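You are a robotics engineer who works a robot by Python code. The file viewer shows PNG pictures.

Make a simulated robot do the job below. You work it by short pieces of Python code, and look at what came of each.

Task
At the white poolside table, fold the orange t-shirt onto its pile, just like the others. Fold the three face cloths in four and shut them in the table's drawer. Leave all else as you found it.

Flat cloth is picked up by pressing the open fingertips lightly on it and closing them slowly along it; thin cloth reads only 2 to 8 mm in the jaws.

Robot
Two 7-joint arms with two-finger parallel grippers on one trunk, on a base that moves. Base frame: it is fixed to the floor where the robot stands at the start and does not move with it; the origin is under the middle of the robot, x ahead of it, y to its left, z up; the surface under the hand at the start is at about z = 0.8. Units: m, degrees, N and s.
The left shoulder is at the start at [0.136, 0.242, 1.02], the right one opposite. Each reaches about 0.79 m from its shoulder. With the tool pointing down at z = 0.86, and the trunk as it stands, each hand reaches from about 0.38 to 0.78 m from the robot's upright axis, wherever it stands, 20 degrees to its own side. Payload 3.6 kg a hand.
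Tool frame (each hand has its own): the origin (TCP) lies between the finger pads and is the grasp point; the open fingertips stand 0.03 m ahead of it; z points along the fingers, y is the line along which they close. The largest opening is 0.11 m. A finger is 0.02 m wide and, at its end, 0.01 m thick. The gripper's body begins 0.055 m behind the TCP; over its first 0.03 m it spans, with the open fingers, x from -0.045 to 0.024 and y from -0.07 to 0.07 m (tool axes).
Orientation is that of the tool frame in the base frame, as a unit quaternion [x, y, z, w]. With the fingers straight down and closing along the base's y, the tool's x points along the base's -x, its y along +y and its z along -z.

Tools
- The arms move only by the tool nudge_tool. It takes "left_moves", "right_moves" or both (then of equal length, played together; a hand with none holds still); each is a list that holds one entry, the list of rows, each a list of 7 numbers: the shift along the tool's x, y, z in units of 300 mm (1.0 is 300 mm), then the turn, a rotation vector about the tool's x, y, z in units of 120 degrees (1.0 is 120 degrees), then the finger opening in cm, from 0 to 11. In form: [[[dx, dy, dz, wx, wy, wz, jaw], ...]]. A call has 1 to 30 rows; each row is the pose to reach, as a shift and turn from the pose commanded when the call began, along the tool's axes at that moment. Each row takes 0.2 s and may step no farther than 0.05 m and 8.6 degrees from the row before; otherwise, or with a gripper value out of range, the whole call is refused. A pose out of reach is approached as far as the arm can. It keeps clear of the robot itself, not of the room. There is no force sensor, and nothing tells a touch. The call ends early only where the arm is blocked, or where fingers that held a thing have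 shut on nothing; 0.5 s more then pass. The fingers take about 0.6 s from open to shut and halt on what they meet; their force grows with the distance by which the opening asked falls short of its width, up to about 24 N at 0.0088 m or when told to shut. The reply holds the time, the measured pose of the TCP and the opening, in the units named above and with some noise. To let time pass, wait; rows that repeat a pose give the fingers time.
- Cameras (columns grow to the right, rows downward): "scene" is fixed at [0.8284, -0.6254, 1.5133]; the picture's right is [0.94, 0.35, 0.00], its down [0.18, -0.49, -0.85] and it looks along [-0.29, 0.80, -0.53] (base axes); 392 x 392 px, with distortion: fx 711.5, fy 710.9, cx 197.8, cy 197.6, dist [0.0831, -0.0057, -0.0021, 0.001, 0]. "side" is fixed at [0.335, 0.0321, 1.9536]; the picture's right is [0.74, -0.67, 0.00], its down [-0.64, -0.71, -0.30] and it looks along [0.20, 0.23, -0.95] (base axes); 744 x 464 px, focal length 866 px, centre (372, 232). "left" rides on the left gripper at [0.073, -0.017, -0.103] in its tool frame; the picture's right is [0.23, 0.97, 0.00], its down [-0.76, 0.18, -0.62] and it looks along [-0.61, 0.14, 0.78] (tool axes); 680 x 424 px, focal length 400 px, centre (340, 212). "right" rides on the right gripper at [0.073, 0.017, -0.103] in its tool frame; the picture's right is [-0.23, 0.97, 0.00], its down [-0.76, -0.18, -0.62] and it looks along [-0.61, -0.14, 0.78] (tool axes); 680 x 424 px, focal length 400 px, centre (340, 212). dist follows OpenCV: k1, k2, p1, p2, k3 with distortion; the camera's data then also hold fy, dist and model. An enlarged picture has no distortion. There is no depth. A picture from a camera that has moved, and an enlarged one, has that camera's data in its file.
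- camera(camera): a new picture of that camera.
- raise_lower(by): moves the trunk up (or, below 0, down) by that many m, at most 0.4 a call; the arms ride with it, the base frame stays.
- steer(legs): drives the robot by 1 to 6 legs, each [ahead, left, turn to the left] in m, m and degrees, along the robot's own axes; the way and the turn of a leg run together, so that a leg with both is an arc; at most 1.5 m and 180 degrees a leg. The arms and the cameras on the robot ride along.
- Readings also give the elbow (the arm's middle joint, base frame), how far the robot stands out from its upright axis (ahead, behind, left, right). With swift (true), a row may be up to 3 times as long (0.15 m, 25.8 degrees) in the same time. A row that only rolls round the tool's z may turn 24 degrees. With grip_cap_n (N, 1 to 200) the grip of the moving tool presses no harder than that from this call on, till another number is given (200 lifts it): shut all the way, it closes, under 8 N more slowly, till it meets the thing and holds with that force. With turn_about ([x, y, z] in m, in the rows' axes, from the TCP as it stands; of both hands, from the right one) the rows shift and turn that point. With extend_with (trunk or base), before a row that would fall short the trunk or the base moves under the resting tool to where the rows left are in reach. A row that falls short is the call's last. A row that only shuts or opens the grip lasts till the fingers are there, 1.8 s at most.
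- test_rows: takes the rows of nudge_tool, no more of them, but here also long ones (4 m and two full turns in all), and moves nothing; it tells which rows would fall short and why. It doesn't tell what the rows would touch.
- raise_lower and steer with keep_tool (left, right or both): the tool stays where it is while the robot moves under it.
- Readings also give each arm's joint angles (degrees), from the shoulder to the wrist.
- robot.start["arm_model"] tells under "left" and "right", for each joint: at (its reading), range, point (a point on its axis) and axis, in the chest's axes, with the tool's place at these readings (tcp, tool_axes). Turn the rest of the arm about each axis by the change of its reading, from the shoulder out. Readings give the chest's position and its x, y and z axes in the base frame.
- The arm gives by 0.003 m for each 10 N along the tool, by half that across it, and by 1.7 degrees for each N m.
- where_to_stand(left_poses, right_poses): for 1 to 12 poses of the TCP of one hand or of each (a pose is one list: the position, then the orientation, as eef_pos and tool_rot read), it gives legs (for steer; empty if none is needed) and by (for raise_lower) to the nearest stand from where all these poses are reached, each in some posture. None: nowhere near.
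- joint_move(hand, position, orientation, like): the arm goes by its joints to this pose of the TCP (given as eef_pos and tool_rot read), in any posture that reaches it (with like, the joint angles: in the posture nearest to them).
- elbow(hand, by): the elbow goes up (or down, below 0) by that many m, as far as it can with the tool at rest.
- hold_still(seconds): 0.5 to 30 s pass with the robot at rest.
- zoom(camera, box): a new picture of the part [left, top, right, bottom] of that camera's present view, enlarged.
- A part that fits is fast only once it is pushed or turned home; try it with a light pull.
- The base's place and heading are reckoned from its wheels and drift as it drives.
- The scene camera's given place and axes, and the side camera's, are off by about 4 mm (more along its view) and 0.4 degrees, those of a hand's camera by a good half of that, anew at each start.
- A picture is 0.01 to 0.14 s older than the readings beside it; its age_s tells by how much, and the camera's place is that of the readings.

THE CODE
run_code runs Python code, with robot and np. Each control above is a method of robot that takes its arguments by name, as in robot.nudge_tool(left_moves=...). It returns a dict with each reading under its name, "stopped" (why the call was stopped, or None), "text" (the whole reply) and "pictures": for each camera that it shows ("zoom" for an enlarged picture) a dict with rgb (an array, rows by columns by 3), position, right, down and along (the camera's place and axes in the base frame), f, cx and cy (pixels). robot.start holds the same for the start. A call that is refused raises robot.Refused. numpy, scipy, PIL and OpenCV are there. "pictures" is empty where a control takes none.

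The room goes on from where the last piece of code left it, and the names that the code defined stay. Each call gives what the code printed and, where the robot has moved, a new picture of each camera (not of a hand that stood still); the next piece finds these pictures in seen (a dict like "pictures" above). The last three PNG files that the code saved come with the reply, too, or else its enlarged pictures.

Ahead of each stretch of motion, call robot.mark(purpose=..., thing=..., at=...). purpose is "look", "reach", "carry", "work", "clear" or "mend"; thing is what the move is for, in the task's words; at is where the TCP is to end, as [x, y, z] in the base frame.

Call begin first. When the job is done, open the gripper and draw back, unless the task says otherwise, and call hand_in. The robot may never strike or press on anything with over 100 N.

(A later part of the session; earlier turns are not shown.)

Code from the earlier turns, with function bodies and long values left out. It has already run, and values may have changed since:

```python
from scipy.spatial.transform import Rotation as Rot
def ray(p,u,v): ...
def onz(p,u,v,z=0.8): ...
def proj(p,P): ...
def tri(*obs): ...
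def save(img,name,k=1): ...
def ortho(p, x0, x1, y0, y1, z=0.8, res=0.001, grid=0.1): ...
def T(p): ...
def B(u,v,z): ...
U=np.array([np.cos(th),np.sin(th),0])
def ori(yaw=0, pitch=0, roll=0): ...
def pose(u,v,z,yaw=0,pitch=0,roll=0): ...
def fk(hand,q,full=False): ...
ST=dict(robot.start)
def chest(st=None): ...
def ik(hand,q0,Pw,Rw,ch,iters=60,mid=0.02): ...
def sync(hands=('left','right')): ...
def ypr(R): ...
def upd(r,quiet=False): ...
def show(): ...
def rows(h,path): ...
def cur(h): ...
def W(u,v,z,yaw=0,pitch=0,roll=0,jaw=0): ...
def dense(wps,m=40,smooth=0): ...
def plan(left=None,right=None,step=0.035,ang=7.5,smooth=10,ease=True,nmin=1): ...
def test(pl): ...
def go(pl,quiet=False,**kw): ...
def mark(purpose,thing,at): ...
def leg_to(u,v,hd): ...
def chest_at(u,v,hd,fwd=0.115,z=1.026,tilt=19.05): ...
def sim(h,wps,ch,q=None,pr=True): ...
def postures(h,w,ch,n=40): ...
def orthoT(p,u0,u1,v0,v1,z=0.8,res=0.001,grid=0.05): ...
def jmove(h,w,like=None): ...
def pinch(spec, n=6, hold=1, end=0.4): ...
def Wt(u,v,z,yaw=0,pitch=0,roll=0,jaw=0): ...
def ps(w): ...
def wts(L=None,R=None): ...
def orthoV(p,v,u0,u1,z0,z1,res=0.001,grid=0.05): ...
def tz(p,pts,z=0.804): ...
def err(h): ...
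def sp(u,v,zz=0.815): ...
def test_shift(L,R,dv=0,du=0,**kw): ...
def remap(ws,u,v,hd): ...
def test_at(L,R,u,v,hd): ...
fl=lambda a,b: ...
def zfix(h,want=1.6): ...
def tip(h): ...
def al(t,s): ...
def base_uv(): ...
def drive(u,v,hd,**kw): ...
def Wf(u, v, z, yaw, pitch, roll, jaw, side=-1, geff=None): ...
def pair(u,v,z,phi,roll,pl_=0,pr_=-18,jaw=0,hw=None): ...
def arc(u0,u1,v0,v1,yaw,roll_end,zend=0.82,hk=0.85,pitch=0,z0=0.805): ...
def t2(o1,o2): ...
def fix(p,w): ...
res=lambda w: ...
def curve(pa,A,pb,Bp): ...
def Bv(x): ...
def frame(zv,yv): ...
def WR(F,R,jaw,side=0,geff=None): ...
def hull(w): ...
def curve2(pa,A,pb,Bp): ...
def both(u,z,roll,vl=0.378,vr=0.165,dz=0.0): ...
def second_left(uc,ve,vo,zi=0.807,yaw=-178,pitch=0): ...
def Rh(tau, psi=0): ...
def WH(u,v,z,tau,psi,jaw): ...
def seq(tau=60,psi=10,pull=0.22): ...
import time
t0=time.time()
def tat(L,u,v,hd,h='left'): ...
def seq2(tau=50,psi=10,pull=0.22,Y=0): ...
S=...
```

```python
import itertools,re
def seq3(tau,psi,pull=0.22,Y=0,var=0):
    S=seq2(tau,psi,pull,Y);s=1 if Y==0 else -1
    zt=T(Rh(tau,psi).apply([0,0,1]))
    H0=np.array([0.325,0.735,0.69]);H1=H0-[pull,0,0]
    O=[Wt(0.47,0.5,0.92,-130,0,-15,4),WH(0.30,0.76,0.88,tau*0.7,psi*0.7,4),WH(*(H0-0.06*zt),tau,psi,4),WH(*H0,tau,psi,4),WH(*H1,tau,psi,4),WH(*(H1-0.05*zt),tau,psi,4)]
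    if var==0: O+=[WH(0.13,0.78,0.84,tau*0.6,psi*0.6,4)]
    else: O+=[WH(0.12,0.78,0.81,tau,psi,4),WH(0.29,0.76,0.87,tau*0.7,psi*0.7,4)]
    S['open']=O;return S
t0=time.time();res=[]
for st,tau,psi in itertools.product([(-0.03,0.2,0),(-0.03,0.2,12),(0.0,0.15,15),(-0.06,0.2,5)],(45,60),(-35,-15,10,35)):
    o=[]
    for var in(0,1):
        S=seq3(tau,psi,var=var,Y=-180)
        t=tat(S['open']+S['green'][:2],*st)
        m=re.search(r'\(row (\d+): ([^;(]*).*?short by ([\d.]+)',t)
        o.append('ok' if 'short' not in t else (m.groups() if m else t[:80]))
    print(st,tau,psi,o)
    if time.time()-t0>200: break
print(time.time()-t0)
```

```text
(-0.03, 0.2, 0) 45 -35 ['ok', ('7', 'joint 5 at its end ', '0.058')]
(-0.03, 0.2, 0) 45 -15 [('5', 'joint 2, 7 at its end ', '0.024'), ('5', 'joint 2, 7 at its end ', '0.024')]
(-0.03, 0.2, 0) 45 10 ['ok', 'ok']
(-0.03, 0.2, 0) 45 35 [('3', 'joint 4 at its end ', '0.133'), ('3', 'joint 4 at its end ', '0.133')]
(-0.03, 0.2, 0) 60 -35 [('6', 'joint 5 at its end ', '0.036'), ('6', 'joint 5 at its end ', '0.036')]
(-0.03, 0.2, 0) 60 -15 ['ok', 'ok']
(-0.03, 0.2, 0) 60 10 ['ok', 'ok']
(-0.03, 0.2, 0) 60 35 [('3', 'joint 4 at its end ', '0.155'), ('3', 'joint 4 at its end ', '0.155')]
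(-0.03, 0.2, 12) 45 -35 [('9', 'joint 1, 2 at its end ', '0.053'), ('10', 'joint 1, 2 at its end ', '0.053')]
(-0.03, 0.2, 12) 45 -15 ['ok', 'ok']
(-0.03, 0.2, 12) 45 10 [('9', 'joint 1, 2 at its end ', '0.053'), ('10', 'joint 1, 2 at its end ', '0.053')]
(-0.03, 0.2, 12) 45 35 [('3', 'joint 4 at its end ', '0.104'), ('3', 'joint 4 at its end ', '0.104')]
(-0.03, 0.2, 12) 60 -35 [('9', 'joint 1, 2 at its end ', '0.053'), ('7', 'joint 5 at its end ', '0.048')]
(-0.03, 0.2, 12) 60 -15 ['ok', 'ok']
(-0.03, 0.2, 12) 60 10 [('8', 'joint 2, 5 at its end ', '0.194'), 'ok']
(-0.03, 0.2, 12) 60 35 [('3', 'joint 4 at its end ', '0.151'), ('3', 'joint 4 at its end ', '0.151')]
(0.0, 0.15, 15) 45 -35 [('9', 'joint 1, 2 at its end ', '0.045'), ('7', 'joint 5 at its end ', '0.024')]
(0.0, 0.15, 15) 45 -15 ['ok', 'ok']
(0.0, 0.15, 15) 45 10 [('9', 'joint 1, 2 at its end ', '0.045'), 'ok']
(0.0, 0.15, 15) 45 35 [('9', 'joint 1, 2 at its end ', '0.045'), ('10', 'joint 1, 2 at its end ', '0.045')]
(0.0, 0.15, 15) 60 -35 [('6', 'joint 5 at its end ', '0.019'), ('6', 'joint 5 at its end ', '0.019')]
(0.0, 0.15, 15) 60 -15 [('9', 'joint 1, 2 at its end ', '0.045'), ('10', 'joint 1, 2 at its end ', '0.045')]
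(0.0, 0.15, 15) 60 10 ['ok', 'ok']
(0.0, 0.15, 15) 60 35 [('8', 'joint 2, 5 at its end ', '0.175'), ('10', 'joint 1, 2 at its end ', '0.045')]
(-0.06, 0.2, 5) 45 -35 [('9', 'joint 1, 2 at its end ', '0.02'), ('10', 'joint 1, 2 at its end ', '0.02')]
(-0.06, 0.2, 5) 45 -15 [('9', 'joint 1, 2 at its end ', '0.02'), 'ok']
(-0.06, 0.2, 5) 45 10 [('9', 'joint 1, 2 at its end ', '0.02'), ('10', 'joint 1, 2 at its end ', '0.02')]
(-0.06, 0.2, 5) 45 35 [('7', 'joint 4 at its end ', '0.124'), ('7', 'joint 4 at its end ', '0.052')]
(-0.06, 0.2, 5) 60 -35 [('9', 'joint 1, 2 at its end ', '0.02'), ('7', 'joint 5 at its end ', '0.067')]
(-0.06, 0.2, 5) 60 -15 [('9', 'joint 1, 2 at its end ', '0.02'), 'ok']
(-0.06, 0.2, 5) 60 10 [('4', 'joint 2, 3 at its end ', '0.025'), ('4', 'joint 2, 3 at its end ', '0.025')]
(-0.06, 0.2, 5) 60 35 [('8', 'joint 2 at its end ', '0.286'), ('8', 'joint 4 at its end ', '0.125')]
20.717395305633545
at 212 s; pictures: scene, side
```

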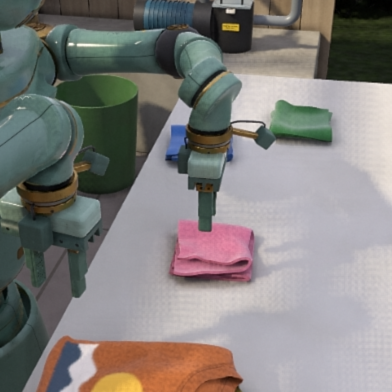

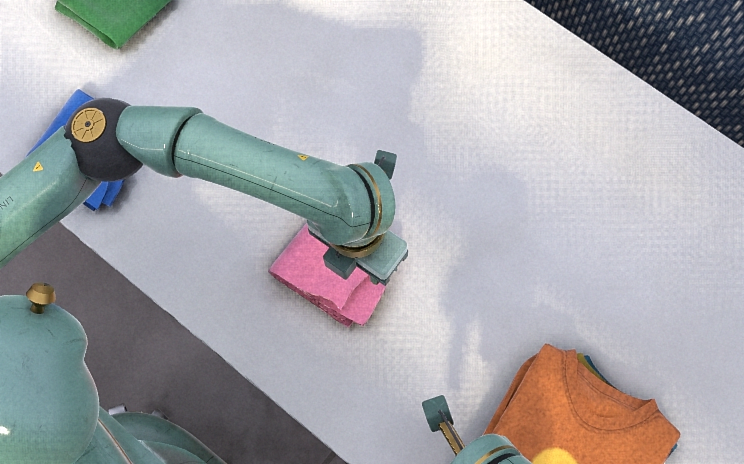

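```python
t0=time.time()
for st in [(-0.03,0.2,0),(-0.03,0.2,6),(-0.03,0.19,12),(-0.01,0.17,5),(-0.01,0.17,10),(0.0,0.15,15),(0.02,0.13,12),(0.02,0.1,18)]:
    line=[]
    for tau,psi in itertools.product((48,58),(-18,-10,0,8)):
        s=''
        for var in(0,1):
            S=seq3(tau,psi,var=var,Y=-180)
            t=tat(S['open']+S['green'],*st)
            if 'short' in t: s+='-';continue
            t=tat(S['open']+S['pink'],*st)
            s+='g' if 'short' in t else 'P'
        line.append('%d/%d:%s'%(tau,psi,s))
    print(st,' '.join(line))
print(time.time()-t0)
```

```text
(-0.03, 0.2, 0) 48/-18:-- 48/-10:-- 48/0:-- 48/8:-g 58/-18:gg 58/-10:gg 58/0:gg 58/8:--
(-0.03, 0.2, 6) 48/-18:gg 48/-10:gg 48/0:gg 48/8:gg 58/-18:gg 58/-10:gg 58/0:gg 58/8:gg
(-0.03, 0.19, 12) 48/-18:PP 48/-10:-P 48/0:-- 48/8:-- 58/-18:-P 58/-10:-P 58/0:PP 58/8:--
(-0.01, 0.17, 5) 48/-18:-- 48/-10:-- 48/0:gg 48/8:gg 58/-18:-- 58/-10:gg 58/0:gg 58/8:gg
(-0.01, 0.17, 10) 48/-18:PP 48/-10:gP 48/0:-- 48/8:-- 58/-18:-- 58/-10:-P 58/0:-- 58/8:--
(0.0, 0.15, 15) 48/-18:PP 48/-10:PP 48/0:-- 48/8:-- 58/-18:-- 58/-10:PP 58/0:PP 58/8:PP
(0.02, 0.13, 12) 48/-18:PP 48/-10:PP 48/0:gg 48/8:gg 58/-18:PP 58/-10:gP 58/0:gg 58/8:gg
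(0.02, 0.1, 18) 48/-18:gg 48/-10:gg 48/0:gg 48/8:-g 58/-18:gg 58/-10:gg 58/0:gg 58/8:--
68.87004446983337
at 212 s; pictures: scene, side
```

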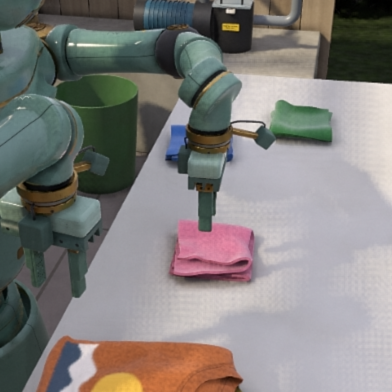

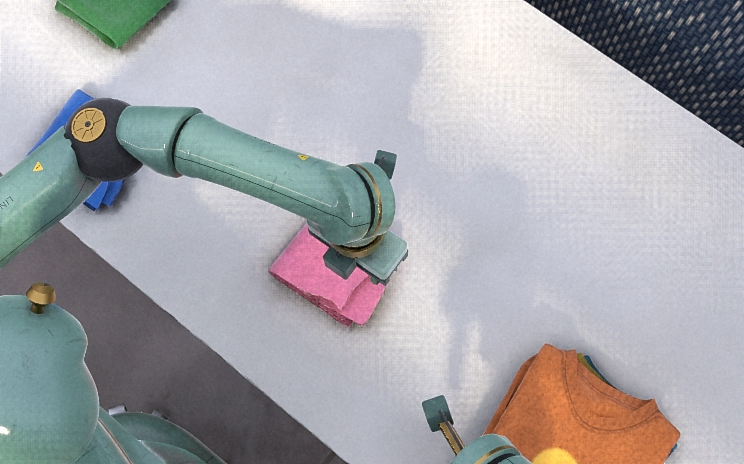

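```python
mark('reach','drawer handle',B(0.325,0.735,0.69))
drive(0.005,0.145,14.5)
sync()
tau,psi=52,-12
O=[Wt(0.47,0.5,0.92,-130,0,-15,4),WH(0.29,0.76,0.87,tau*0.7,psi*0.7,4)]
pl=plan(O,None,step=0.045,smooth=18);t=test(pl)
print(np.round([hull(w)[:,2].min() for w in pl['left']],3))
if 'short' not in t['text']:
    go(pl)
```

```text
left uvz [0.5491 0.1815 0.9301] ypr [-163.4    0.1   -2.7] gap 0.0403 err [0. 0. 0.] q [117.9, -7.4, -83.3, 67.1, 136.7, -118.1, -62.3]
right uvz [ 0.4696 -0.1084  0.9794] ypr [-85.8  -0.2   0.3] gap 0.0457 err [0. 0. 0.] q [137.5, 83.0, -88.4, 127.6, -125.0, 144.6, -88.4]
base uv [0.0022 0.1531] hd 14.3 chest [0.117  0.1787 1.029 ] t 213.8
n 16 every row is in reach
[0.9   0.901 0.903 0.905 0.906 0.906 0.905 0.901 0.895 0.887 0.878 0.866
 0.855 0.843 0.832 0.827]
left uvz [0.2902 0.7613 0.8689] ypr [-95.2   6.8 -36.7] gap 0.0403 err [ 0.2  1.3 -1.1] q [104.6, 113.1, -87.7, 111.8, 130.0, -66.0, -97.4]
right uvz [ 0.4695 -0.1078  0.9797] ypr [-85.8  -0.1   0.2] gap 0.0457 err [-0.1  0.5  0.3] q [137.6, 83.0, -88.3, 127.6, -125.0, 144.7, -88.5]
base uv [0.0022 0.153 ] hd 14.3 chest [0.1167 0.1794 1.0286] t 217.5
at 217 s; pictures: scene, right, left, side
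```

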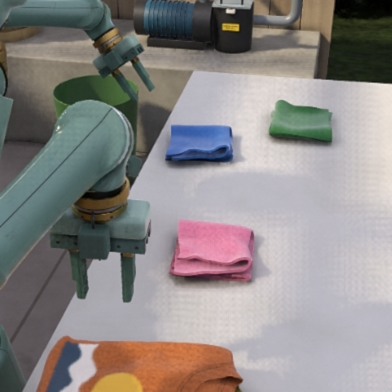

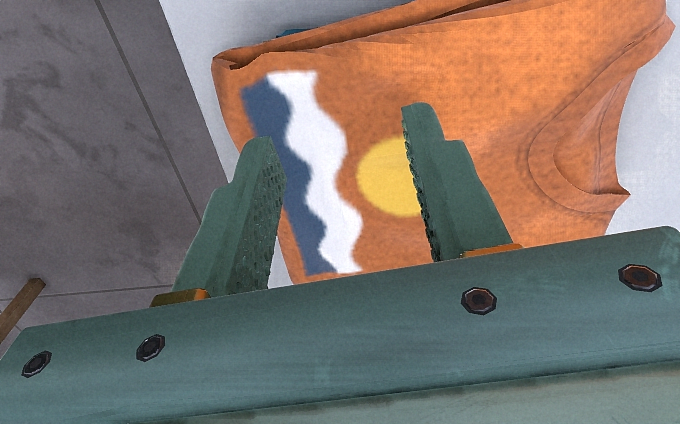

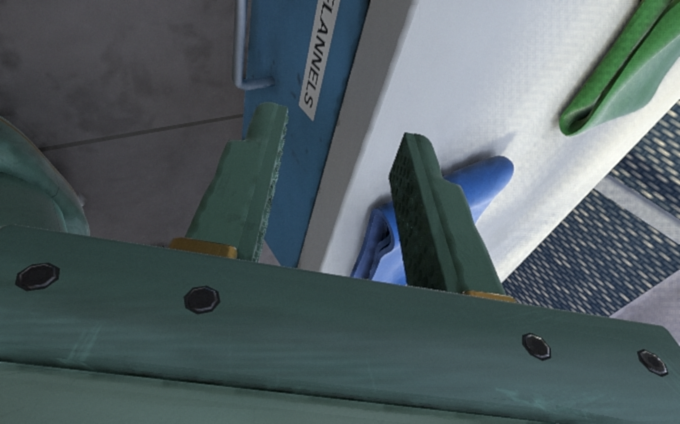

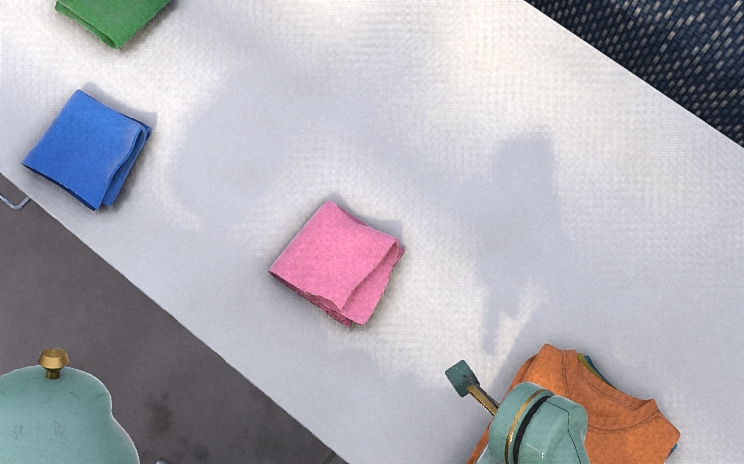

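```python
HL1=seen['left'];HS1=seen['side']
zl=robot.zoom(camera='left',box=[200,0,420,140])['pictures']['zoom'];save(zl['rgb'],'a.png',1.3)
zs=robot.zoom(camera='side',box=[0,150,124,230])['pictures']['zoom'];save(zs['rgb'],'b.png',1.2)
print(t2((HL1,238,84),(HS1,16,208)))
tz(HL1,[(412,0),(322,268)],0.801)
tz(HS1,[(0,174),(350,462)],0.801)
print(zl['rgb'].shape,zs['rgb'].shape)
```

```text
(array([0.3386, 0.6841, 0.6903]), array([0.0024, 0.0024]))
(412, 0) [0.3682 0.79   0.801 ]
(322, 268) [0.3685 0.5777 0.801 ]
(0, 174) [0.3581 0.6761 0.801 ]
(350, 462) [0.3626 0.0349 0.801 ]
(424, 680, 3) (464, 744, 3)
at 217 s; pictures: a.png, b.png
```

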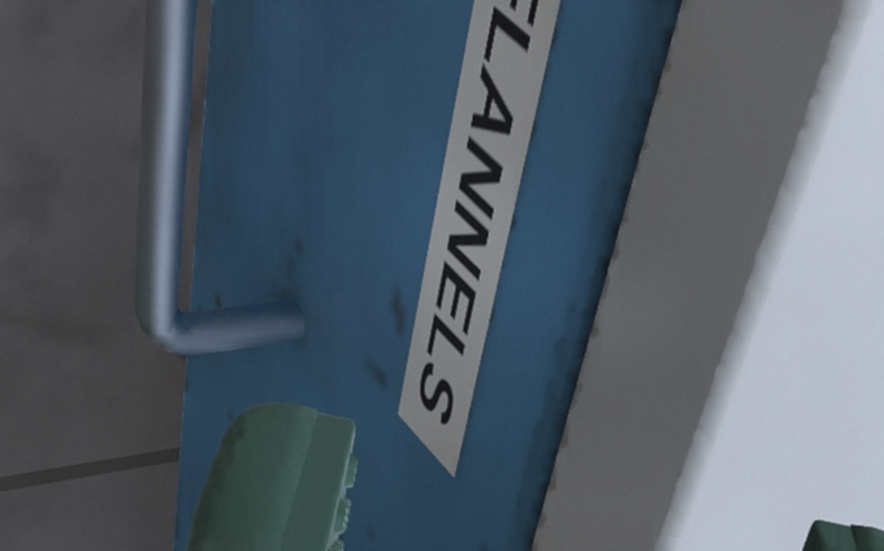

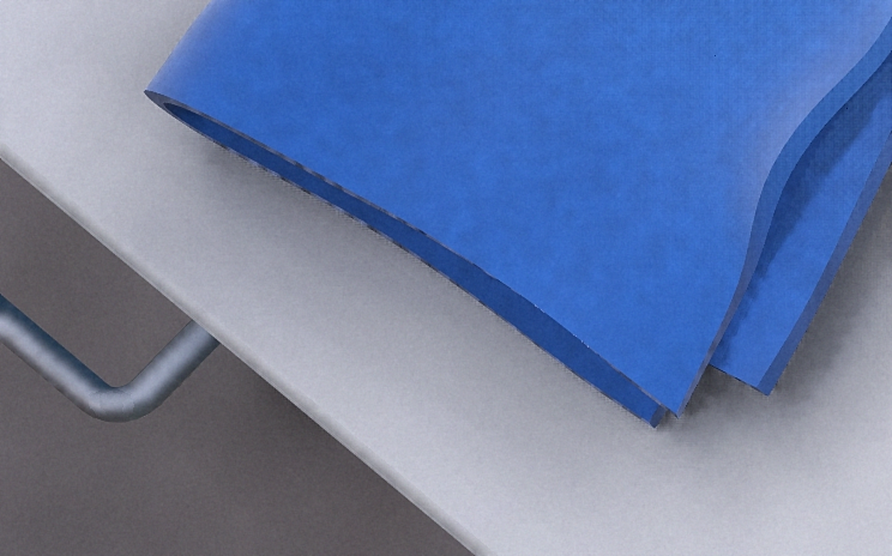

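```python
def onu(p,x,y,u):
    o,d=ray(p,x,y);o=T(o);d=T(d);return o+d*(u-o[0])/d[0]
for z in(0.67,0.68,0.69,0.70):
    print(z,'side corner',T(onz(zs,118/1.2,405/1.2,z)).round(4),'bar',T(onz(zs,0,315/1.2,z)).round(4),'| left corner',T(onz(zl,162/1.3,335/1.3,z)).round(4),'bar',T(onz(zl,171/1.3,0,z)).round(4),'root',T(onz(zl,303/1.3,322/1.3,z)).round(4))
print('edge side',T(onz(zs,0,157/1.2,0.799)).round(4),T(onz(zs,478/1.2,555/1.2,0.799)).round(4))
print('edge left',T(onz(zl,845/1.3,0,0.798)).round(4),T(onz(zl,657/1.3,550/1.3,0.798)).round(4))
print('top underside',onu(zl,681/1.3,0,0.367).round(4),onu(zl,533/1.3,550/1.3,0.367).round(4))
for u in(0.37,0.375,0.38): print(u,'front bottom',onu(zl,212/1.3,0,u).round(4),onu(zl,175/1.3,550/1.3,u).round(4),'label',onu(zl,398/1.3,413/1.3,u).round(4),onu(zl,457/1.3,477/1.3,u).round(4))
```

```text
0.67 side corner [0.3371 0.6929 0.67  ] bar [0.3355 0.7294 0.67  ] | left corner [0.3517 0.67   0.67  ] bar [0.3505 0.7347 0.67  ] root [0.3837 0.6685 0.67  ]
0.68 side corner [0.3371 0.6873 0.68  ] bar [0.3355 0.7235 0.68  ] | left corner [0.3468 0.6768 0.68  ] bar [0.3456 0.739  0.68  ] root [0.3776 0.6754 0.68  ]
0.69 side corner [0.3371 0.6818 0.69  ] bar [0.3355 0.7177 0.69  ] | left corner [0.3418 0.6835 0.69  ] bar [0.3407 0.7433 0.69  ] root [0.3714 0.6822 0.69  ]
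0.7 side corner [0.3371 0.6762 0.7   ] bar [0.3355 0.7118 0.7   ] | left corner [0.3369 0.6903 0.7   ] bar [0.3358 0.7476 0.7   ] root [0.3653 0.6891 0.7   ]
edge side [0.3597 0.679  0.799 ] [0.3599 0.5413 0.799 ]
edge left [0.3718 0.7887 0.798 ] [0.3712 0.7084 0.798 ]
top underside [0.367  0.7795 0.7762] [0.367  0.6925 0.7758]
0.37 front bottom [0.37   0.7246 0.647 ] [0.37   0.592  0.6453] label [0.37   0.6868 0.7282] [0.37   0.6872 0.7487]
0.375 front bottom [0.375  0.7205 0.6374] [0.375  0.5833 0.6356] label [0.375  0.6814 0.7212] [0.375  0.6818 0.7425]
0.38 front bottom [0.38   0.7163 0.6277] [0.38   0.5746 0.6259] label [0.38   0.6759 0.7143] [0.38   0.6763 0.7362]
at 217 s; pictures: none, as the robot has not moved
```

```python
BAR=np.array([0.347,0.727,0.68])
def hseq(tau,psi,pull=0.25,var=1,deep=0.013,bar=None):
    bar=BAR if bar is None else bar
    zt=T(Rh(tau,psi).apply([0,0,1]));H0=bar-(0.03-deep)*zt;H1=H0-[pull,0,0]
    O=[WH(*(H0-0.05*zt),tau,psi,2.6),WH(*H0,tau,psi,2.4),WH(*H1,tau,psi,0),WH(*(H1-0.04*zt),tau,psi,3)]
    if var==0: O+=[WH(0.10,0.77,0.83,tau*0.6,psi*0.6,4),WH(0.27,0.76,0.88,tau*0.3,psi*0.3,4)]
    else: O+=[WH(0.08,0.77,0.82,tau,psi,4),WH(0.27,0.76,0.87,tau*0.7,psi*0.7,4)]
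    return O
def tnow(L,h='left'): return robot.test_rows(**{h+'_moves':rows(h,L)})['text'].replace('\n',' ')
def brief(t):
    m=re.search(r'\(row (\d+): ([^;(]*).*?short by ([\d.]+)',t)
    return 'ok' if 'short' not in t else (' '.join(m.groups()) if m else t[:100])
for tau,psi in itertools.product((52,58,65),(-20,-12,-5,3)):
    o=[]
    for var in(0,1):
        for Y in(-180,0):
            S=seq2(Y=Y);o.append(brief(tnow(hseq(tau,psi,var=var)+S['green'])))
    print(tau,psi,o)
```

```text
52 -20 ['2 joint 3, 5 at its end  0.029', '2 joint 3, 5 at its end  0.029', '2 joint 3, 5 at its end  0.029', '2 joint 3, 5 at its end  0.029']
52 -12 ['2 joint 3, 5, 7 at its end  0.005', '2 joint 3, 5, 7 at its end  0.005', '2 joint 3, 5, 7 at its end  0.005', '2 joint 3, 5, 7 at its end  0.005']
52 -5 ['4 joint 2, 7 at its end  0.011', '4 joint 2, 7 at its end  0.011', '4 joint 2, 7 at its end  0.011', '4 joint 2, 7 at its end  0.011']
52 3 ['6 joint 2, 7 at its end  0.078', '6 joint 2, 7 at its end  0.078', '7 joint 2, 7 at its end  0.105', '7 joint 2, 7 at its end  0.127']
58 -20 ['2 joint 3, 5 at its end  0.051', '2 joint 3, 5 at its end  0.051', '2 joint 3, 5 at its end  0.051', '2 joint 3, 5 at its end  0.051']
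58 -12 ['2 joint 1, 3 at its end  0.012', '2 joint 1, 3 at its end  0.012', '2 joint 1, 3 at its end  0.012', '2 joint 1, 3 at its end  0.012']
58 -5 ['2 joint 1, 2, 3 at its end  0.004', '2 joint 1, 2, 3 at its end  0.004', '2 joint 1, 2, 3 at its end  0.004', '2 joint 1, 2, 3 at its end  0.004']
58 3 ['8 joint 1, 2 at its end  0.03', '8 joint 1, 2 at its end  0.029', '8 joint 1, 2 at its end  0.03', '8 joint 1, 2 at its end  0.029']
65 -20 ['2 joint 1, 3 at its end  0.031', '2 joint 1, 3 at its end  0.031', '2 joint 1, 3 at its end  0.031', '2 joint 1, 3 at its end  0.031']
65 -12 ['2 joint 1, 3 at its end  0.012', '2 joint 1, 3 at its end  0.012', '2 joint 1, 3 at its end  0.012', '2 joint 1, 3 at its end  0.012']
65 -5 ['2 joint 1, 2, 3 at its end  0.007', '2 joint 1, 2, 3 at its end  0.007', '2 joint 1, 2, 3 at its end  0.007', '2 joint 1, 2, 3 at its end  0.007']
65 3 ['2 joint 2, 3 at its end  0.025', '2 joint 2, 3 at its end  0.025', '2 joint 2, 3 at its end  0.025', '2 joint 2, 3 at its end  0.025']
at 217 s; pictures: scene, side
```

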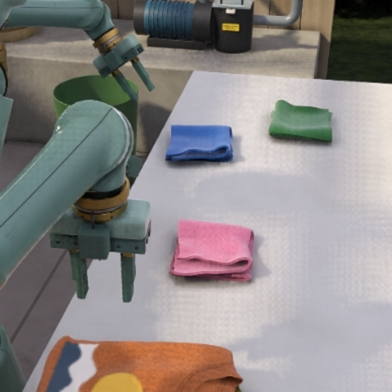

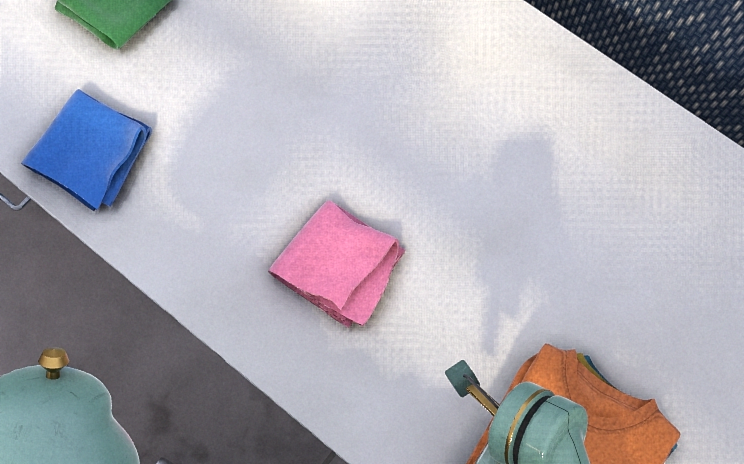

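```python
ch=chest()
O=hseq(55,0)
S=seq2(Y=0)
for nm,w in (('pre',O[0]),('H0',O[1]),('H1',O[2]),('green',S['green'][1]),('pink',S['pink'][1]),('place',S['blue'][5])):
    print(nm);postures('left',w,ch,60)
print(ST['left_elbow'],T(np.array(ST['left_elbow'])))
```

```text
pre
   [ -66.   67.   47.  115.  136.   -5. -157.] elbow [-0.1   0.68  0.99]
   [ 108.  111. -130.  115.   -1.    4.  -22.] elbow [-0.09  0.69  1.01]
   [-14. 116. -43. 115. -67. -53.  98.] elbow [0.08 0.72 1.11]
   [-45.  56.  39. 115. -92.  23.  48.] elbow [-0.12  0.65  0.93]
   [  14.    7.   59.  115. -157.  111.   -1.] elbow [0.05 0.48 0.72]
   [ 118.   25.  135.  115.   85.  117. -115.] elbow [0.3  0.63 1.05]
   [ 100.  109. -125.  115.   49.    6.  -72.] elbow [-0.08  0.69  1.02]
   [  31.  106.  -72.  115.   82.   29. -106.] elbow [-0.    0.72  1.08]
   [  46.   -4.   84.  115.  103. -162. -100.] elbow [0.21 0.46 0.75]
   [  97.    9.  122.  115.   32. -155. -169.] elbow [0.34 0.56 0.94]
   [  96.    8.  122.  115.   79.  157. -122.] elbow [0.34 0.56 0.94]
   [ 105.   14.  128.  115.   10. -140.  170.] elbow [0.34 0.59 0.98]
   [-66.  67.  47. 115. -47.   5.  21.] elbow [-0.1   0.68  0.99]
   [ 145.   50.  142.  115.   85.   74. -111.] elbow [0.17 0.7  1.11]
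   [ 125.   32.  138.  115.  -29. -104.  132.] elbow [0.27 0.66 1.07]
   [ -24.   38.   40.  115.   95.  -51. -114.] elbow [-0.11  0.58  0.83]
   [ 157.  143. -140.  115. -113.   53.   38.] elbow [-0.11  0.58  0.83]
   [ 105.  110. -128.  115. -157.   -4.  138.] elbow [-0.08  0.69  1.01]
   [   5.   13.   54.  115.   95.  -98. -110.] elbow [-0.    0.49  0.73]
   [ -53.   61.   41.  115.  105.  -15. -126.] elbow [-0.11  0.66  0.96]
   [ 112.  112. -132.  115.  -33.    4.    8.] elbow [-0.09  0.68  1.  ]
   [ 43.  -4.  81. 115. 148. 156. -55.] elbow [0.2  0.46 0.74]
H0
   [  42.   -6.   76.  109.   82. -134. -120.] elbow [0.2  0.45 0.74]
   [123.  32. 147. 109. -30. -95. 128.] elbow [0.28 0.65 1.06]
   [ -9. 102. -33. 109. -73. -32.  85.] elbow [0.04 0.73 1.05]
   [ 42.  -6.  76. 109. 163. 134. -39.] elbow [0.2  0.45 0.74]
   [ 119.  101. -144.  109.  -87.   -6.   72.] elbow [-0.04  0.71  0.99]
   [  92.    2.  121.  109.   31. -142. -171.] elbow [0.35 0.53 0.92]
   [-49.  75.  28. 109. -39.   0.  17.] elbow [-0.05  0.7   0.97]
   [   3.   18.   42.  109. -139.   81.   19.] elbow [-0.01  0.52  0.74]
   [ -25.   54.   25.  109.   89.  -29. -113.] elbow [-0.09  0.64  0.88]
   [ 107.   14.  135.  109.   96.  122. -106.] elbow [0.34 0.58 0.99]
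   [ 42.  96. -76. 109. -80. -20.  79.] elbow [0.   0.72 1.03]
   [-48. 135. -28. 109. -44. -77. 114.] elbow [0.22 0.69 1.08]
   [  23.   97.  -60.  109.   91.   23. -111.] elbow [0.01 0.72 1.04]
   [ 115.  100. -141.  109.   90.    8. -111.] elbow [-0.03  0.71  1.  ]
   [-42.  71.  25. 109. -94.   5.  66.] elbow [-0.06  0.69  0.96]
   [  56.   96.  -89.  109.   90.   18. -111.] elbow [-0.    0.72  1.02]
H1
   [  53.  111. -125.  106.   46.   64. -106.] elbow [-0.06  0.69  1.09]
   [ -44.   19.   58.  106.  133.  -67. -154.] elbow [-0.2   0.48  0.88]
   [-64.  33.  47. 106. -45.  44. -26.] elbow [-0.21  0.54  0.97]
   [  36.  108. -114.  106.  -91.  -72.  109.] elbow [-0.03  0.71  1.08]
   [  90.  127. -138.  106.   15.   42.  -73.] elbow [-0.16  0.63  1.06]
   [ 100.   56.  137.  106.  -22. -139.  139.] elbow [0.15 0.72 0.98]
   [-12. 106. -79. 106. -73. -90. 111.] elbow [0.03 0.72 1.07]
   [ -52.  112.  -53.  106.   56.  109. -132.] elbow [0.09 0.73 1.04]
   [ 167.   74.  102.  106.   55.   90. -122.] elbow [0.03 0.73 1.07]
   [ -27.   11.   69.  106. -108.   90.  -13.] elbow [-0.15  0.45  0.81]
   [  -7.    6.   83.  106. -138.  120.  -27.] elbow [-0.07  0.44  0.74]
   [   6.    5.   93.  106.  131. -145. -111.] elbow [-0.01  0.46  0.72]
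   [ 116.  147. -133.  106.  -45.   44.  -25.] elbow [-0.21  0.54  0.97]
   [ 106.   59.  136.  106.   54.  131. -142.] elbow [0.14 0.72 0.99]
green
   [118. -10. 121.  40.  40.  69. 125.] elbow [0.38 0.47 1.06]
   [ 116.   24. -113.   40. -108.   80.  162.] elbow [0.33 0.59 1.05]
   [ 120.   -8.  130.   40. -113.  -66.  -16.] elbow [0.38 0.47 1.07]
   [  93.   19.  -37.   40.   64. -107.   27.] elbow [0.34 0.57 0.96]
   [ 124.   18. -145.   40.  -73.   67.  162.] elbow [0.34 0.57 1.08]
   [ 96.  -8.  49.  40.  96.  99. 114.] elbow [0.38 0.47 0.97]
   [ 100.   24.  -65.   40. -156.   99.  150.] elbow [0.33 0.59 0.99]
   [ 99. -10.  63.  40. -38. -94. -10.] elbow [0.38 0.46 0.99]
   [  91.   -1.   24.   40.    5. -108.    6.] elbow [0.37 0.5  0.95]
   [ 119.   23. -123.   40.  125.  -76.   25.] elbow [0.34 0.59 1.06]
   [ 89.   8.  -4.  40. 142. 112. 125.] elbow [0.35 0.53 0.94]
pink
   [  93.   10.  -67.   81.  119. -118.   92.] elbow [0.36 0.52 0.95]
   [ 76.  -3. -39.  81. 162. 159. 153.] elbow [0.35 0.45 0.87]
   [ 114.   13.  -97.   81. -102.   88. -154.] elbow [0.36 0.54 1.04]
   [  94.   11.  -69.   81. -137.  116. -166.] elbow [0.36 0.52 0.96]
   [ 142.   -3. -142.   81.  -36.   55. -170.] elbow [0.35 0.45 1.17]
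place
   [-39. 146. -35.  99.  23.  47.  74.] elbow [0.25 0.65 1.14]
   [ 73.  -0.  83.  99.  46. 163.  -3.] elbow [0.31 0.51 0.84]
   [ 74.  94. -84.  99. -94.  77. 141.] elbow [0.01 0.72 1.02]
   [  12.   42.   30.   99.  135. -164.   52.] elbow [0.02 0.63 0.8 ]
   [-64.  85.  57.  99. -99.  81. 141.] elbow [-0.    0.72  1.01]
   [107.   5. 115.  99. -63. -98. -88.] elbow [0.36 0.55 1.  ]
   [  81.   -1.   91.   99.  -15. -141.  -59.] elbow [0.34 0.51 0.88]
   [  -6.   65.   21.   99.  121. -114.   23.] elbow [-0.02  0.69  0.9 ]
   [ -30.  135.  -28.   99. -163.  -41.  -61.] elbow [0.19 0.69 1.14]
   [109.   6. 117.  99.  57.  95.  33.] elbow [0.36 0.55 1.01]
   [-10. 111. -21.  99. -61.  53. 135.] elbow [0.07 0.72 1.1 ]
   [-25. 128. -25.  99. -21.  41. 112.] elbow [0.15 0.7  1.14]
   [ -20.   77.   23.   99. -113.   95.  137.] elbow [-0.02  0.71  0.96]
   [144.  37. 147.  99.  17.  45.  80.] elbow [0.23 0.66 1.14]
   [127.  19. 133.  99. -97. -67. -93.] elbow [0.32 0.6  1.09]
   [-63.  85.  55.  99. 127. -81.   7.] elbow [-0.    0.72  1.01]
   [  5. 101. -25.  99. 135. -64.  -5.] elbow [0.03 0.73 1.06]
   [ 123.   95. -129.   99. -100.   82.  141.] elbow [-0.    0.72  1.  ]
[-0.2018, 0.6599, 1.031] [-0.0913  0.684   1.031 ]
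at 217 s; pictures: none, as the robot has not moved
```

```python
def jpath(h,q0,q1,n=12,pr=True):
    ch=chest();out=[]
    for f in np.linspace(0,1,n+1):
        q=np.array(q0)*(1-f)+np.array(q1)*f
        P,R,pts,_=fk(h,q,True);w=(ch[0]+ch[1]@P,Rot.from_matrix(ch[1]@R),4)
        H=hull(w);el=T(ch[0]+ch[1]@pts[3])
        out.append((T(w[0]),H,el))
        if pr: print('%.2f'%f,T(w[0]).round(3),'maxu %.3f'%H[:,0].max(),'minz %.3f'%H[:,2].min(),'elbow',el.round(2))
    return out
q0=ST['left_joint angles']
O=hseq(55,0)
zt=T(Rh(55,0).apply([0,0,1]))
for pre in (O[0],(O[0][0]-Bv(zt)*0.03,O[0][1],3)):
  for like in([-24,38,40,115,95,-51,-114],[-40,52,42,115,100,-30,-120]):
    q1,e=ik('left',like,pre[0],pre[1].as_matrix(),ch,iters=100,mid=0)
    print('target',T(pre[0]).round(3),q1.round(),e);jpath('left',q0,q1,8)
    sim('left',O[1:3]+[O[3]],ch,q1)
```

```text
target [0.292 0.727 0.718] [ -24.   38.   40.  115.   95.  -51. -114.] 4.235893373094369e-11
0.00 [0.289 0.761 0.869] maxu 0.332 minz 0.827 elbow [-0.09  0.68  1.03]
0.12 [0.346 0.733 0.877] maxu 0.389 minz 0.835 elbow [-0.04  0.71  1.05]
0.25 [0.399 0.686 0.867] maxu 0.441 minz 0.825 elbow [0.01 0.72 1.04]
0.38 [0.436 0.635 0.85 ] maxu 0.476 minz 0.807 elbow [0.04 0.73 1.  ]
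0.50 [0.456 0.597 0.832] maxu 0.495 minz 0.789 elbow [0.06 0.72 0.95]
0.62 [0.458 0.587 0.812] maxu 0.498 minz 0.770 elbow [0.04 0.7  0.9 ]
0.75 [0.438 0.61  0.786] maxu 0.480 minz 0.744 elbow [0.01 0.67 0.85]
0.88 [0.387 0.661 0.751] maxu 0.429 minz 0.709 elbow [-0.05  0.63  0.83]
1.00 [0.292 0.727 0.718] maxu 0.334 minz 0.677 elbow [-0.11  0.58  0.84]
  left [0.3331 0.727  0.6898] q [ -12.   37.   31.  109.   88.  -52. -113.] err 0.0000 elbow [-0.07  0.58  0.8 ]
  left [0.0831 0.727  0.6898] q [ -32.   13.   65.  106.  127.  -83. -144.] err 0.0000 elbow [-0.17  0.45  0.83]
  left [0.0503 0.727  0.7127] q [ -25.    9.   77.  105.  131. -102. -134.] err 0.0000 elbow [-0.15  0.44  0.8 ]
target [0.292 0.727 0.718] [ -40.   52.   38.  115.   98.  -29. -118.] 3.3073593971495116e-08
0.00 [0.289 0.761 0.869] maxu 0.332 minz 0.827 elbow [-0.09  0.68  1.03]
0.12 [0.338 0.74  0.871] maxu 0.381 minz 0.830 elbow [-0.05  0.7   1.05]
0.25 [0.385 0.7   0.855] maxu 0.427 minz 0.813 elbow [-0.01  0.72  1.05]
0.38 [0.418 0.654 0.831] maxu 0.460 minz 0.788 elbow [0.02 0.73 1.02]
0.50 [0.435 0.618 0.805] maxu 0.476 minz 0.762 elbow [0.04 0.73 0.98]
0.62 [0.434 0.605 0.78 ] maxu 0.476 minz 0.737 elbow [0.02 0.71 0.94]
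0.75 [0.414 0.621 0.755] maxu 0.457 minz 0.713 elbow [-0.01  0.69  0.9 ]
0.88 [0.368 0.665 0.731] maxu 0.411 minz 0.689 elbow [-0.07  0.67  0.89]
1.00 [0.292 0.727 0.718] maxu 0.334 minz 0.677 elbow [-0.12  0.63  0.91]
  left [0.3331 0.727  0.6898] q [ -22.   49.   26.  109.   89.  -35. -113.] err 0.0000 elbow [-0.09  0.63  0.86]
  left [0.0831 0.727  0.6898] q [ -36.   14.   63.  106.  128.  -78. -146.] err 0.0000 elbow [-0.18  0.46  0.84]
  left [0.0503 0.727  0.7127] q [ -26.    9.   76.  105.  131. -101. -135.] err 0.0000 elbow [-0.15  0.44  0.8 ]
target [0.268 0.727 0.736] [ -29.   37.   46.  118.  100.  -53. -116.] 8.136058722611308e-09
0.00 [0.289 0.761 0.869] maxu 0.332 minz 0.827 elbow [-0.09  0.68  1.03]
0.12 [0.347 0.728 0.878] maxu 0.390 minz 0.836 elbow [-0.04  0.71  1.05]
0.25 [0.399 0.676 0.868] maxu 0.441 minz 0.825 elbow [0.01 0.72 1.03]
0.38 [0.434 0.621 0.851] maxu 0.473 minz 0.808 elbow [0.04 0.73 1.  ]
0.50 [0.45  0.583 0.835] maxu 0.489 minz 0.792 elbow [0.05 0.72 0.94]
0.62 [0.449 0.575 0.818] maxu 0.488 minz 0.776 elbow [0.04 0.7  0.89]
0.75 [0.425 0.603 0.793] maxu 0.466 minz 0.752 elbow [-0.    0.67  0.85]
0.88 [0.368 0.659 0.761] maxu 0.410 minz 0.720 elbow [-0.07  0.62  0.83]
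1.00 [0.268 0.727 0.736] maxu 0.309 minz 0.694 elbow [-0.13  0.57  0.85]
  left [0.3331 0.727  0.6898] q [ -12.   36.   31.  109.   88.  -54. -113.] err 0.0000 elbow [-0.07  0.58  0.8 ]
  left [0.0831 0.727  0.6898] q [ -32.   13.   65.  106.  127.  -83. -143.] err 0.0000 elbow [-0.17  0.45  0.82]
  left [0.0503 0.727  0.7127] q [ -25.    9.   77.  105.  131. -103. -134.] err 0.0000 elbow [-0.14  0.44  0.8 ]
target [0.268 0.727 0.736] [ -44.   48.   45.  118.  103.  -33. -122.] 7.386180822693702e-08
0.00 [0.289 0.761 0.869] maxu 0.332 minz 0.827 elbow [-0.09  0.68  1.03]
0.12 [0.341 0.733 0.873] maxu 0.384 minz 0.831 elbow [-0.05  0.71  1.05]
0.25 [0.388 0.685 0.857] maxu 0.431 minz 0.814 elbow [-0.    0.72  1.04]
0.38 [0.42  0.634 0.833] maxu 0.461 minz 0.790 elbow [0.03 0.73 1.01]
0.50 [0.433 0.596 0.81 ] maxu 0.474 minz 0.767 elbow [0.04 0.72 0.97]
0.62 [0.43  0.586 0.788] maxu 0.471 minz 0.746 elbow [0.02 0.71 0.92]
0.75 [0.405 0.609 0.765] maxu 0.447 minz 0.723 elbow [-0.03  0.68  0.89]
0.88 [0.352 0.66  0.743] maxu 0.395 minz 0.701 elbow [-0.08  0.65  0.89]
1.00 [0.268 0.727 0.736] maxu 0.309 minz 0.694 elbow [-0.14  0.61  0.92]
  left [0.3331 0.727  0.6898] q [ -20.   47.   27.  109.   89.  -38. -113.] err 0.0000 elbow [-0.09  0.62  0.85]
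  left [0.0831 0.727  0.6898] q [ -35.   14.   63.  106.  128.  -79. -146.] err 0.0000 elbow [-0.17  0.46  0.84]
  left [0.0503 0.727  0.7127] q [ -26.    9.   77.  105.  131. -101. -135.] err 0.0000 elbow [-0.15  0.44  0.8 ]
at 217 s; pictures: none, as the robot has not moved
```

```python
t0=time.time()
for tau in (50,56,62,70):
    line=[]
    for psi in (-6,-2,2,6,10,15,22):
        s=''
        for db in ([0,0,0],[0.006,0.01,-0.008],[-0.006,-0.01,0.008]):
            O=hseq(tau,psi,bar=BAR+db)
            t=tnow(O[:4]);s+='o' if 'short' not in t else brief(t)[0]
        S=seq2(Y=0)
        for var in(0,1):
            O=hseq(tau,psi,var=var);t=tnow(O+S['green'][:2]);s+='/'+('G' if 'short' not in t else brief(t)[0])
        line.append('%d:%s'%(psi,s))
    print(tau,'  '.join(line))
print(time.time()-t0)
```

```text
50 -6:oo4/8/G  -2:4oo/4/4  2:ooo/8/8  6:ooo/8/8  10:ooo/8/8  15:ooo/8/7  22:ooo/6/G
56 -6:223/2/2  -2:223/2/2  2:ooo/8/8  6:ooo/6/7  10:ooo/6/7  15:ooo/8/8  22:ooo/8/7
62 -6:223/2/2  -2:223/2/2  2:222/2/2  6:ooo/8/7  10:oo2/8/7  15:ooo/8/8  22:ooo/8/7
70 -6:222/2/2  -2:222/2/2  2:222/2/2  6:212/2/2  10:ooo/8/7  15:ooo/8/7  22:ooo/8/7
20.18994927406311
at 217 s; pictures: scene, side
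```

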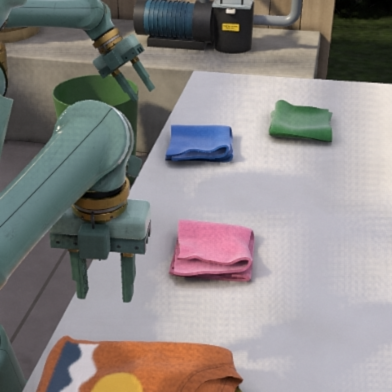

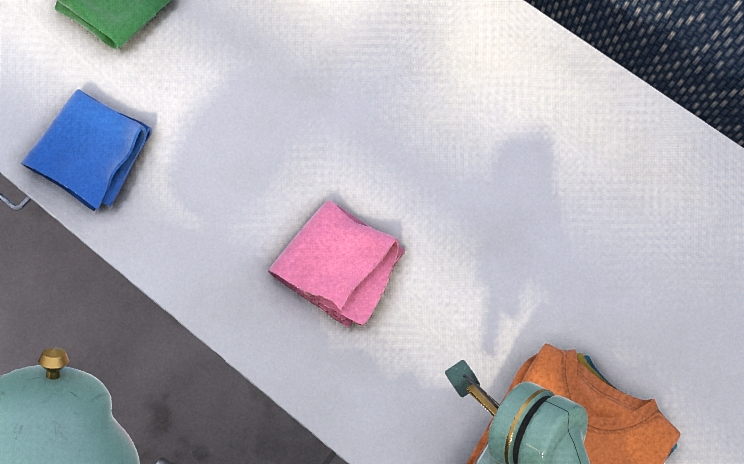

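```python
tau,psi=52,8
O=hseq(tau,psi)
pl=plan([O[0]],None,step=0.035);t=test(pl)
print(np.round([hull(w)[:,0].max() for w in pl['left']],3))
if 'short' not in t['text']:
    mark('reach','drawer handle',O[1][0]);go(pl)
    zl2=robot.zoom(camera='left',box=[150,0,490,212])['pictures']['zoom'];save(zl2['rgb'],'a.png',1.3)
```

```text
n 6 every row is in reach
[0.333 0.332 0.332 0.333 0.333 0.333]
left uvz [0.2952 0.7182 0.7193] ypr [-83.8  -4.7 -52.5] gap 0.0274 err [ 0.5  0.6 -1.5] q [129.3, 120.7, -141.1, 122.6, 46.7, -20.2, -67.0]
right uvz [ 0.4694 -0.1079  0.9798] ypr [-85.8  -0.2   0.1] gap 0.0457 err [-0.2  0.4  0.4] q [137.5, 83.0, -88.3, 127.6, -125.0, 144.7, -88.5]
base uv [0.0022 0.153 ] hd 14.3 chest [0.1164 0.1793 1.0289] t 219.1
at 219 s; pictures: scene, left, side, a.png
```

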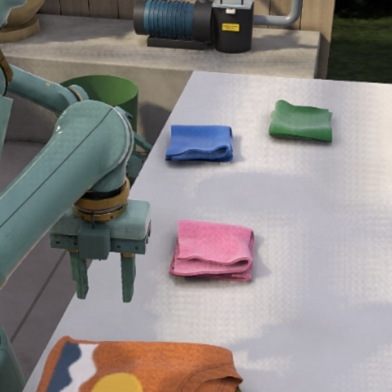

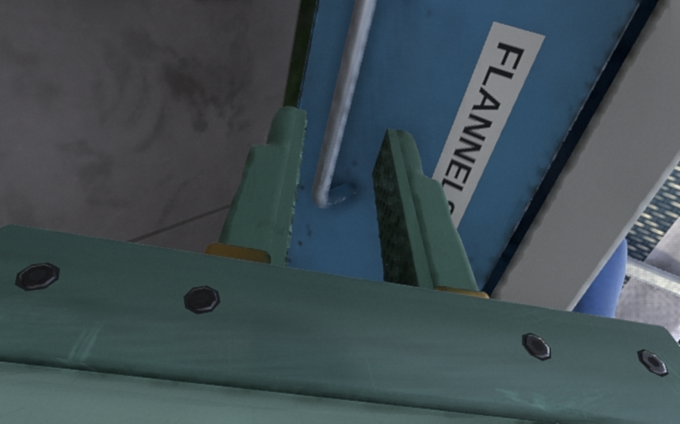

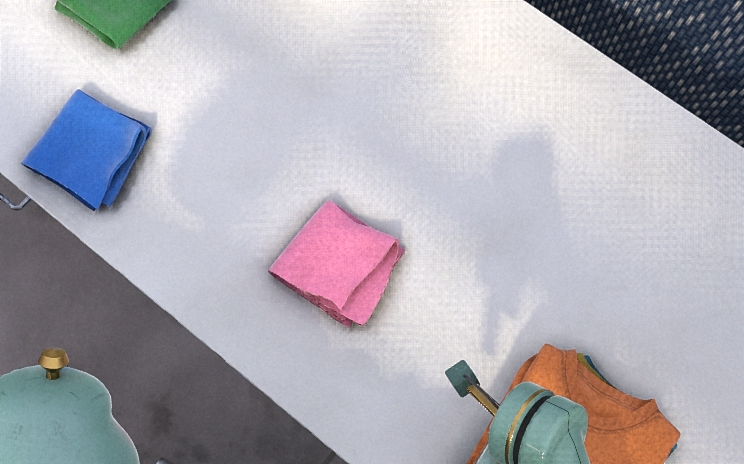

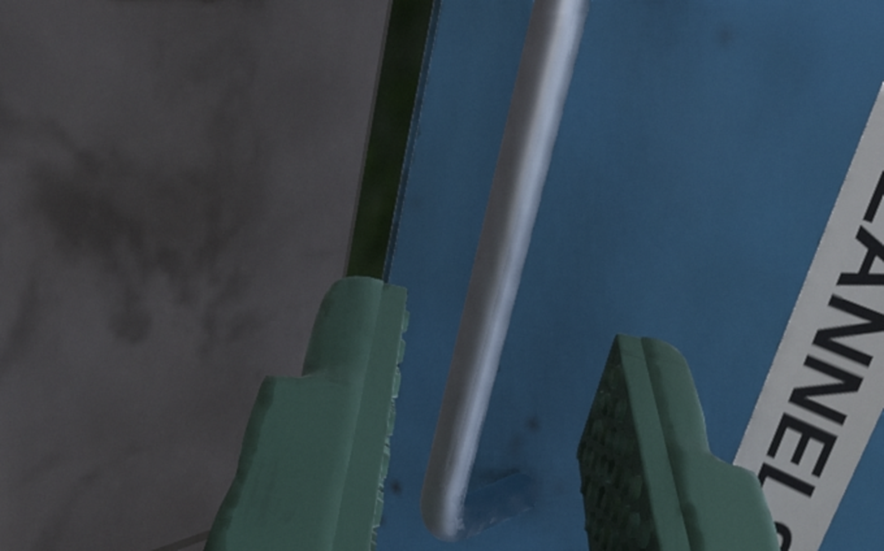

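```python
HL2=seen['left']
print('corner',t2((zl,162/1.3,333/1.3),(zl2,443/1.3,520/1.3)))
print('spot',t2((zl,298/1.3,246/1.3),(zl2,533/1.3,424/1.3)))
print('spot2',t2((zl,219/1.3,300/1.3),(zl2,397/1.3,487/1.3)))
# bar line: intersection of the two viewing planes
def plane(p,a,b):
    o,d1=ray(p,*a);_,d2=ray(p,*b);n=np.cross(d1,d2);n/=np.linalg.norm(n);return T(n),T(n)@T(o)
def line2(P1,P2,v):
    A=np.array([[P1[0][0],P1[0][2]],[P2[0][0],P2[0][2]]]);b=np.array([P1[1]-P1[0][1]*v,P2[1]-P2[0][1]*v]);return np.linalg.solve(A,b)
P1=plane(zl,(171/1.3,0),(158/1.3,300/1.3));P2=plane(zl2,(561/1.3,0),(448/1.3,480/1.3))
for v in(0.69,0.72,0.75): print('bar',v,line2(P1,P2,v).round(4))
P1=plane(zl,(212/1.3,0),(175/1.3,550/1.3));P2=plane(zl2,(434/1.3,0),(384/1.3,280/1.3))
for v in(0.69,0.72,0.75): print('front bottom',v,line2(P1,P2,v).round(4))
print('label ends',onu(HL2,495,22,0.377),onu(HL2,545,36,0.377),'front top',onu(HL2,641,0,0.377),onu(HL2,484,290,0.377))
print('label ends1',onu(zl,398/1.3,413/1.3,0.377),onu(zl,457/1.3,477/1.3,0.377))
```

```text
corner (array([0.3463, 0.6785, 0.6809]), array([0.0006, 0.0006]))
spot (array([0.3751, 0.6921, 0.679 ]), array([0.0003, 0.0003]))
spot2 (array([0.3756, 0.6618, 0.6479]), array([0., 0.]))
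bar 0.69 [0.3454 0.6803]
bar 0.72 [0.3454 0.6804]
bar 0.75 [0.3453 0.6806]
front bottom 0.69 [0.3778 0.6316]
front bottom 0.72 [0.3782 0.6313]
front bottom 0.75 [0.3785 0.631 ]
label ends [0.377  0.7742 0.7224] [0.377  0.7741 0.7425] front top [0.377  0.7916 0.7661] [0.377  0.6615 0.7662]
label ends1 [0.377  0.6792 0.7185] [0.377  0.6796 0.74  ]
at 219 s; pictures: none, as the robot has not moved
```

```python
BAR=np.array([0.3454,0.7265,0.6808])
O=hseq(tau,psi,deep=0.0135)
H0=(O[1][0],O[1][1],2.3)
pl=plan([H0],None,step=0.02);t=test(pl)
print(brief(tnow(O[1:4])))
if 'short' not in t['text']:
    pl['left']+= [(H0[0],H0[1],0)]
    go(pl)
```

```text
n 4 every row is in reach
ok
left uvz [0.3342 0.7248 0.692 ] ypr [-83.8  -4.9 -52.3] gap 0.0076 err [1.6 0.6 1.1] q [121.3, 101.6, -145.1, 115.6, -10.4, -17.6, 0.1]
right uvz [ 0.4693 -0.1081  0.9797] ypr [-85.8  -0.2   0.1] gap 0.0457 err [-0.3  0.2  0.3] q [137.6, 83.0, -88.2, 127.6, -125.1, 144.9, -88.6]
base uv [0.0023 0.153 ] hd 14.3 chest [0.1167 0.1791 1.0283] t 220.8
at 221 s; pictures: scene, left, side
```

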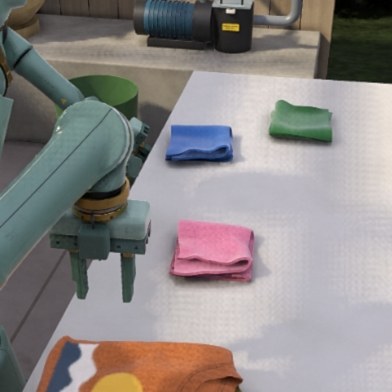

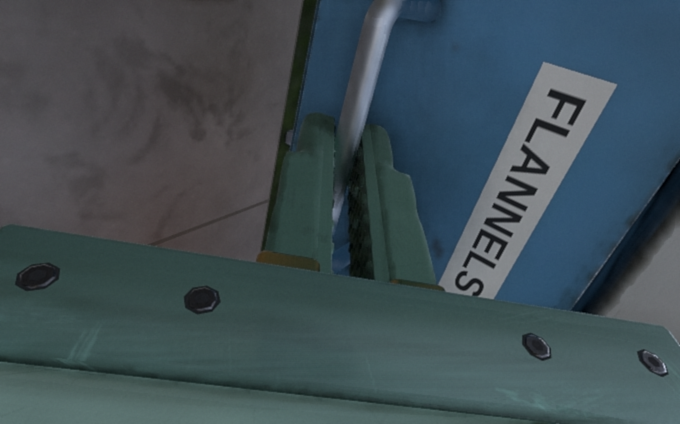

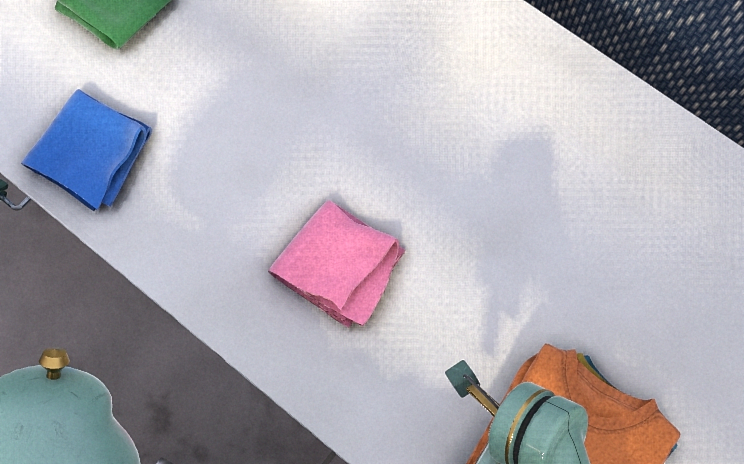

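```python
p0,R0,_=cur('left')
ds=[0.004,0.012,0.024,0.04,0.06,0.08,0.10,0.12,0.14,0.16,0.178,0.192,0.20]
pl={'left':[(p0-U*d,R0,0) for d in ds]};t=test(pl)
if 'short' not in t['text']:
    mark('work','drawer',pl['left'][-1][0]);go(pl)
```

```text
n 13 every row is in reach
left uvz [0.1371 0.7269 0.6903] ypr [-84.1  -5.  -52.7] gap 0.0079 err [ 4.5  2.7 -0.6] q [111.4, 139.3, -136.1, 116.1, -32.4, 16.5, -18.6]
right uvz [ 0.4699 -0.1075  0.9796] ypr [-85.8  -0.    0.3] gap 0.0457 err [0.2 0.9 0.2] q [137.3, 83.0, -88.3, 127.6, -124.9, 144.5, -88.4]
base uv [0.0022 0.153 ] hd 14.3 chest [0.117  0.1795 1.0294] t 223.8
at 224 s; pictures: scene, left, side
```

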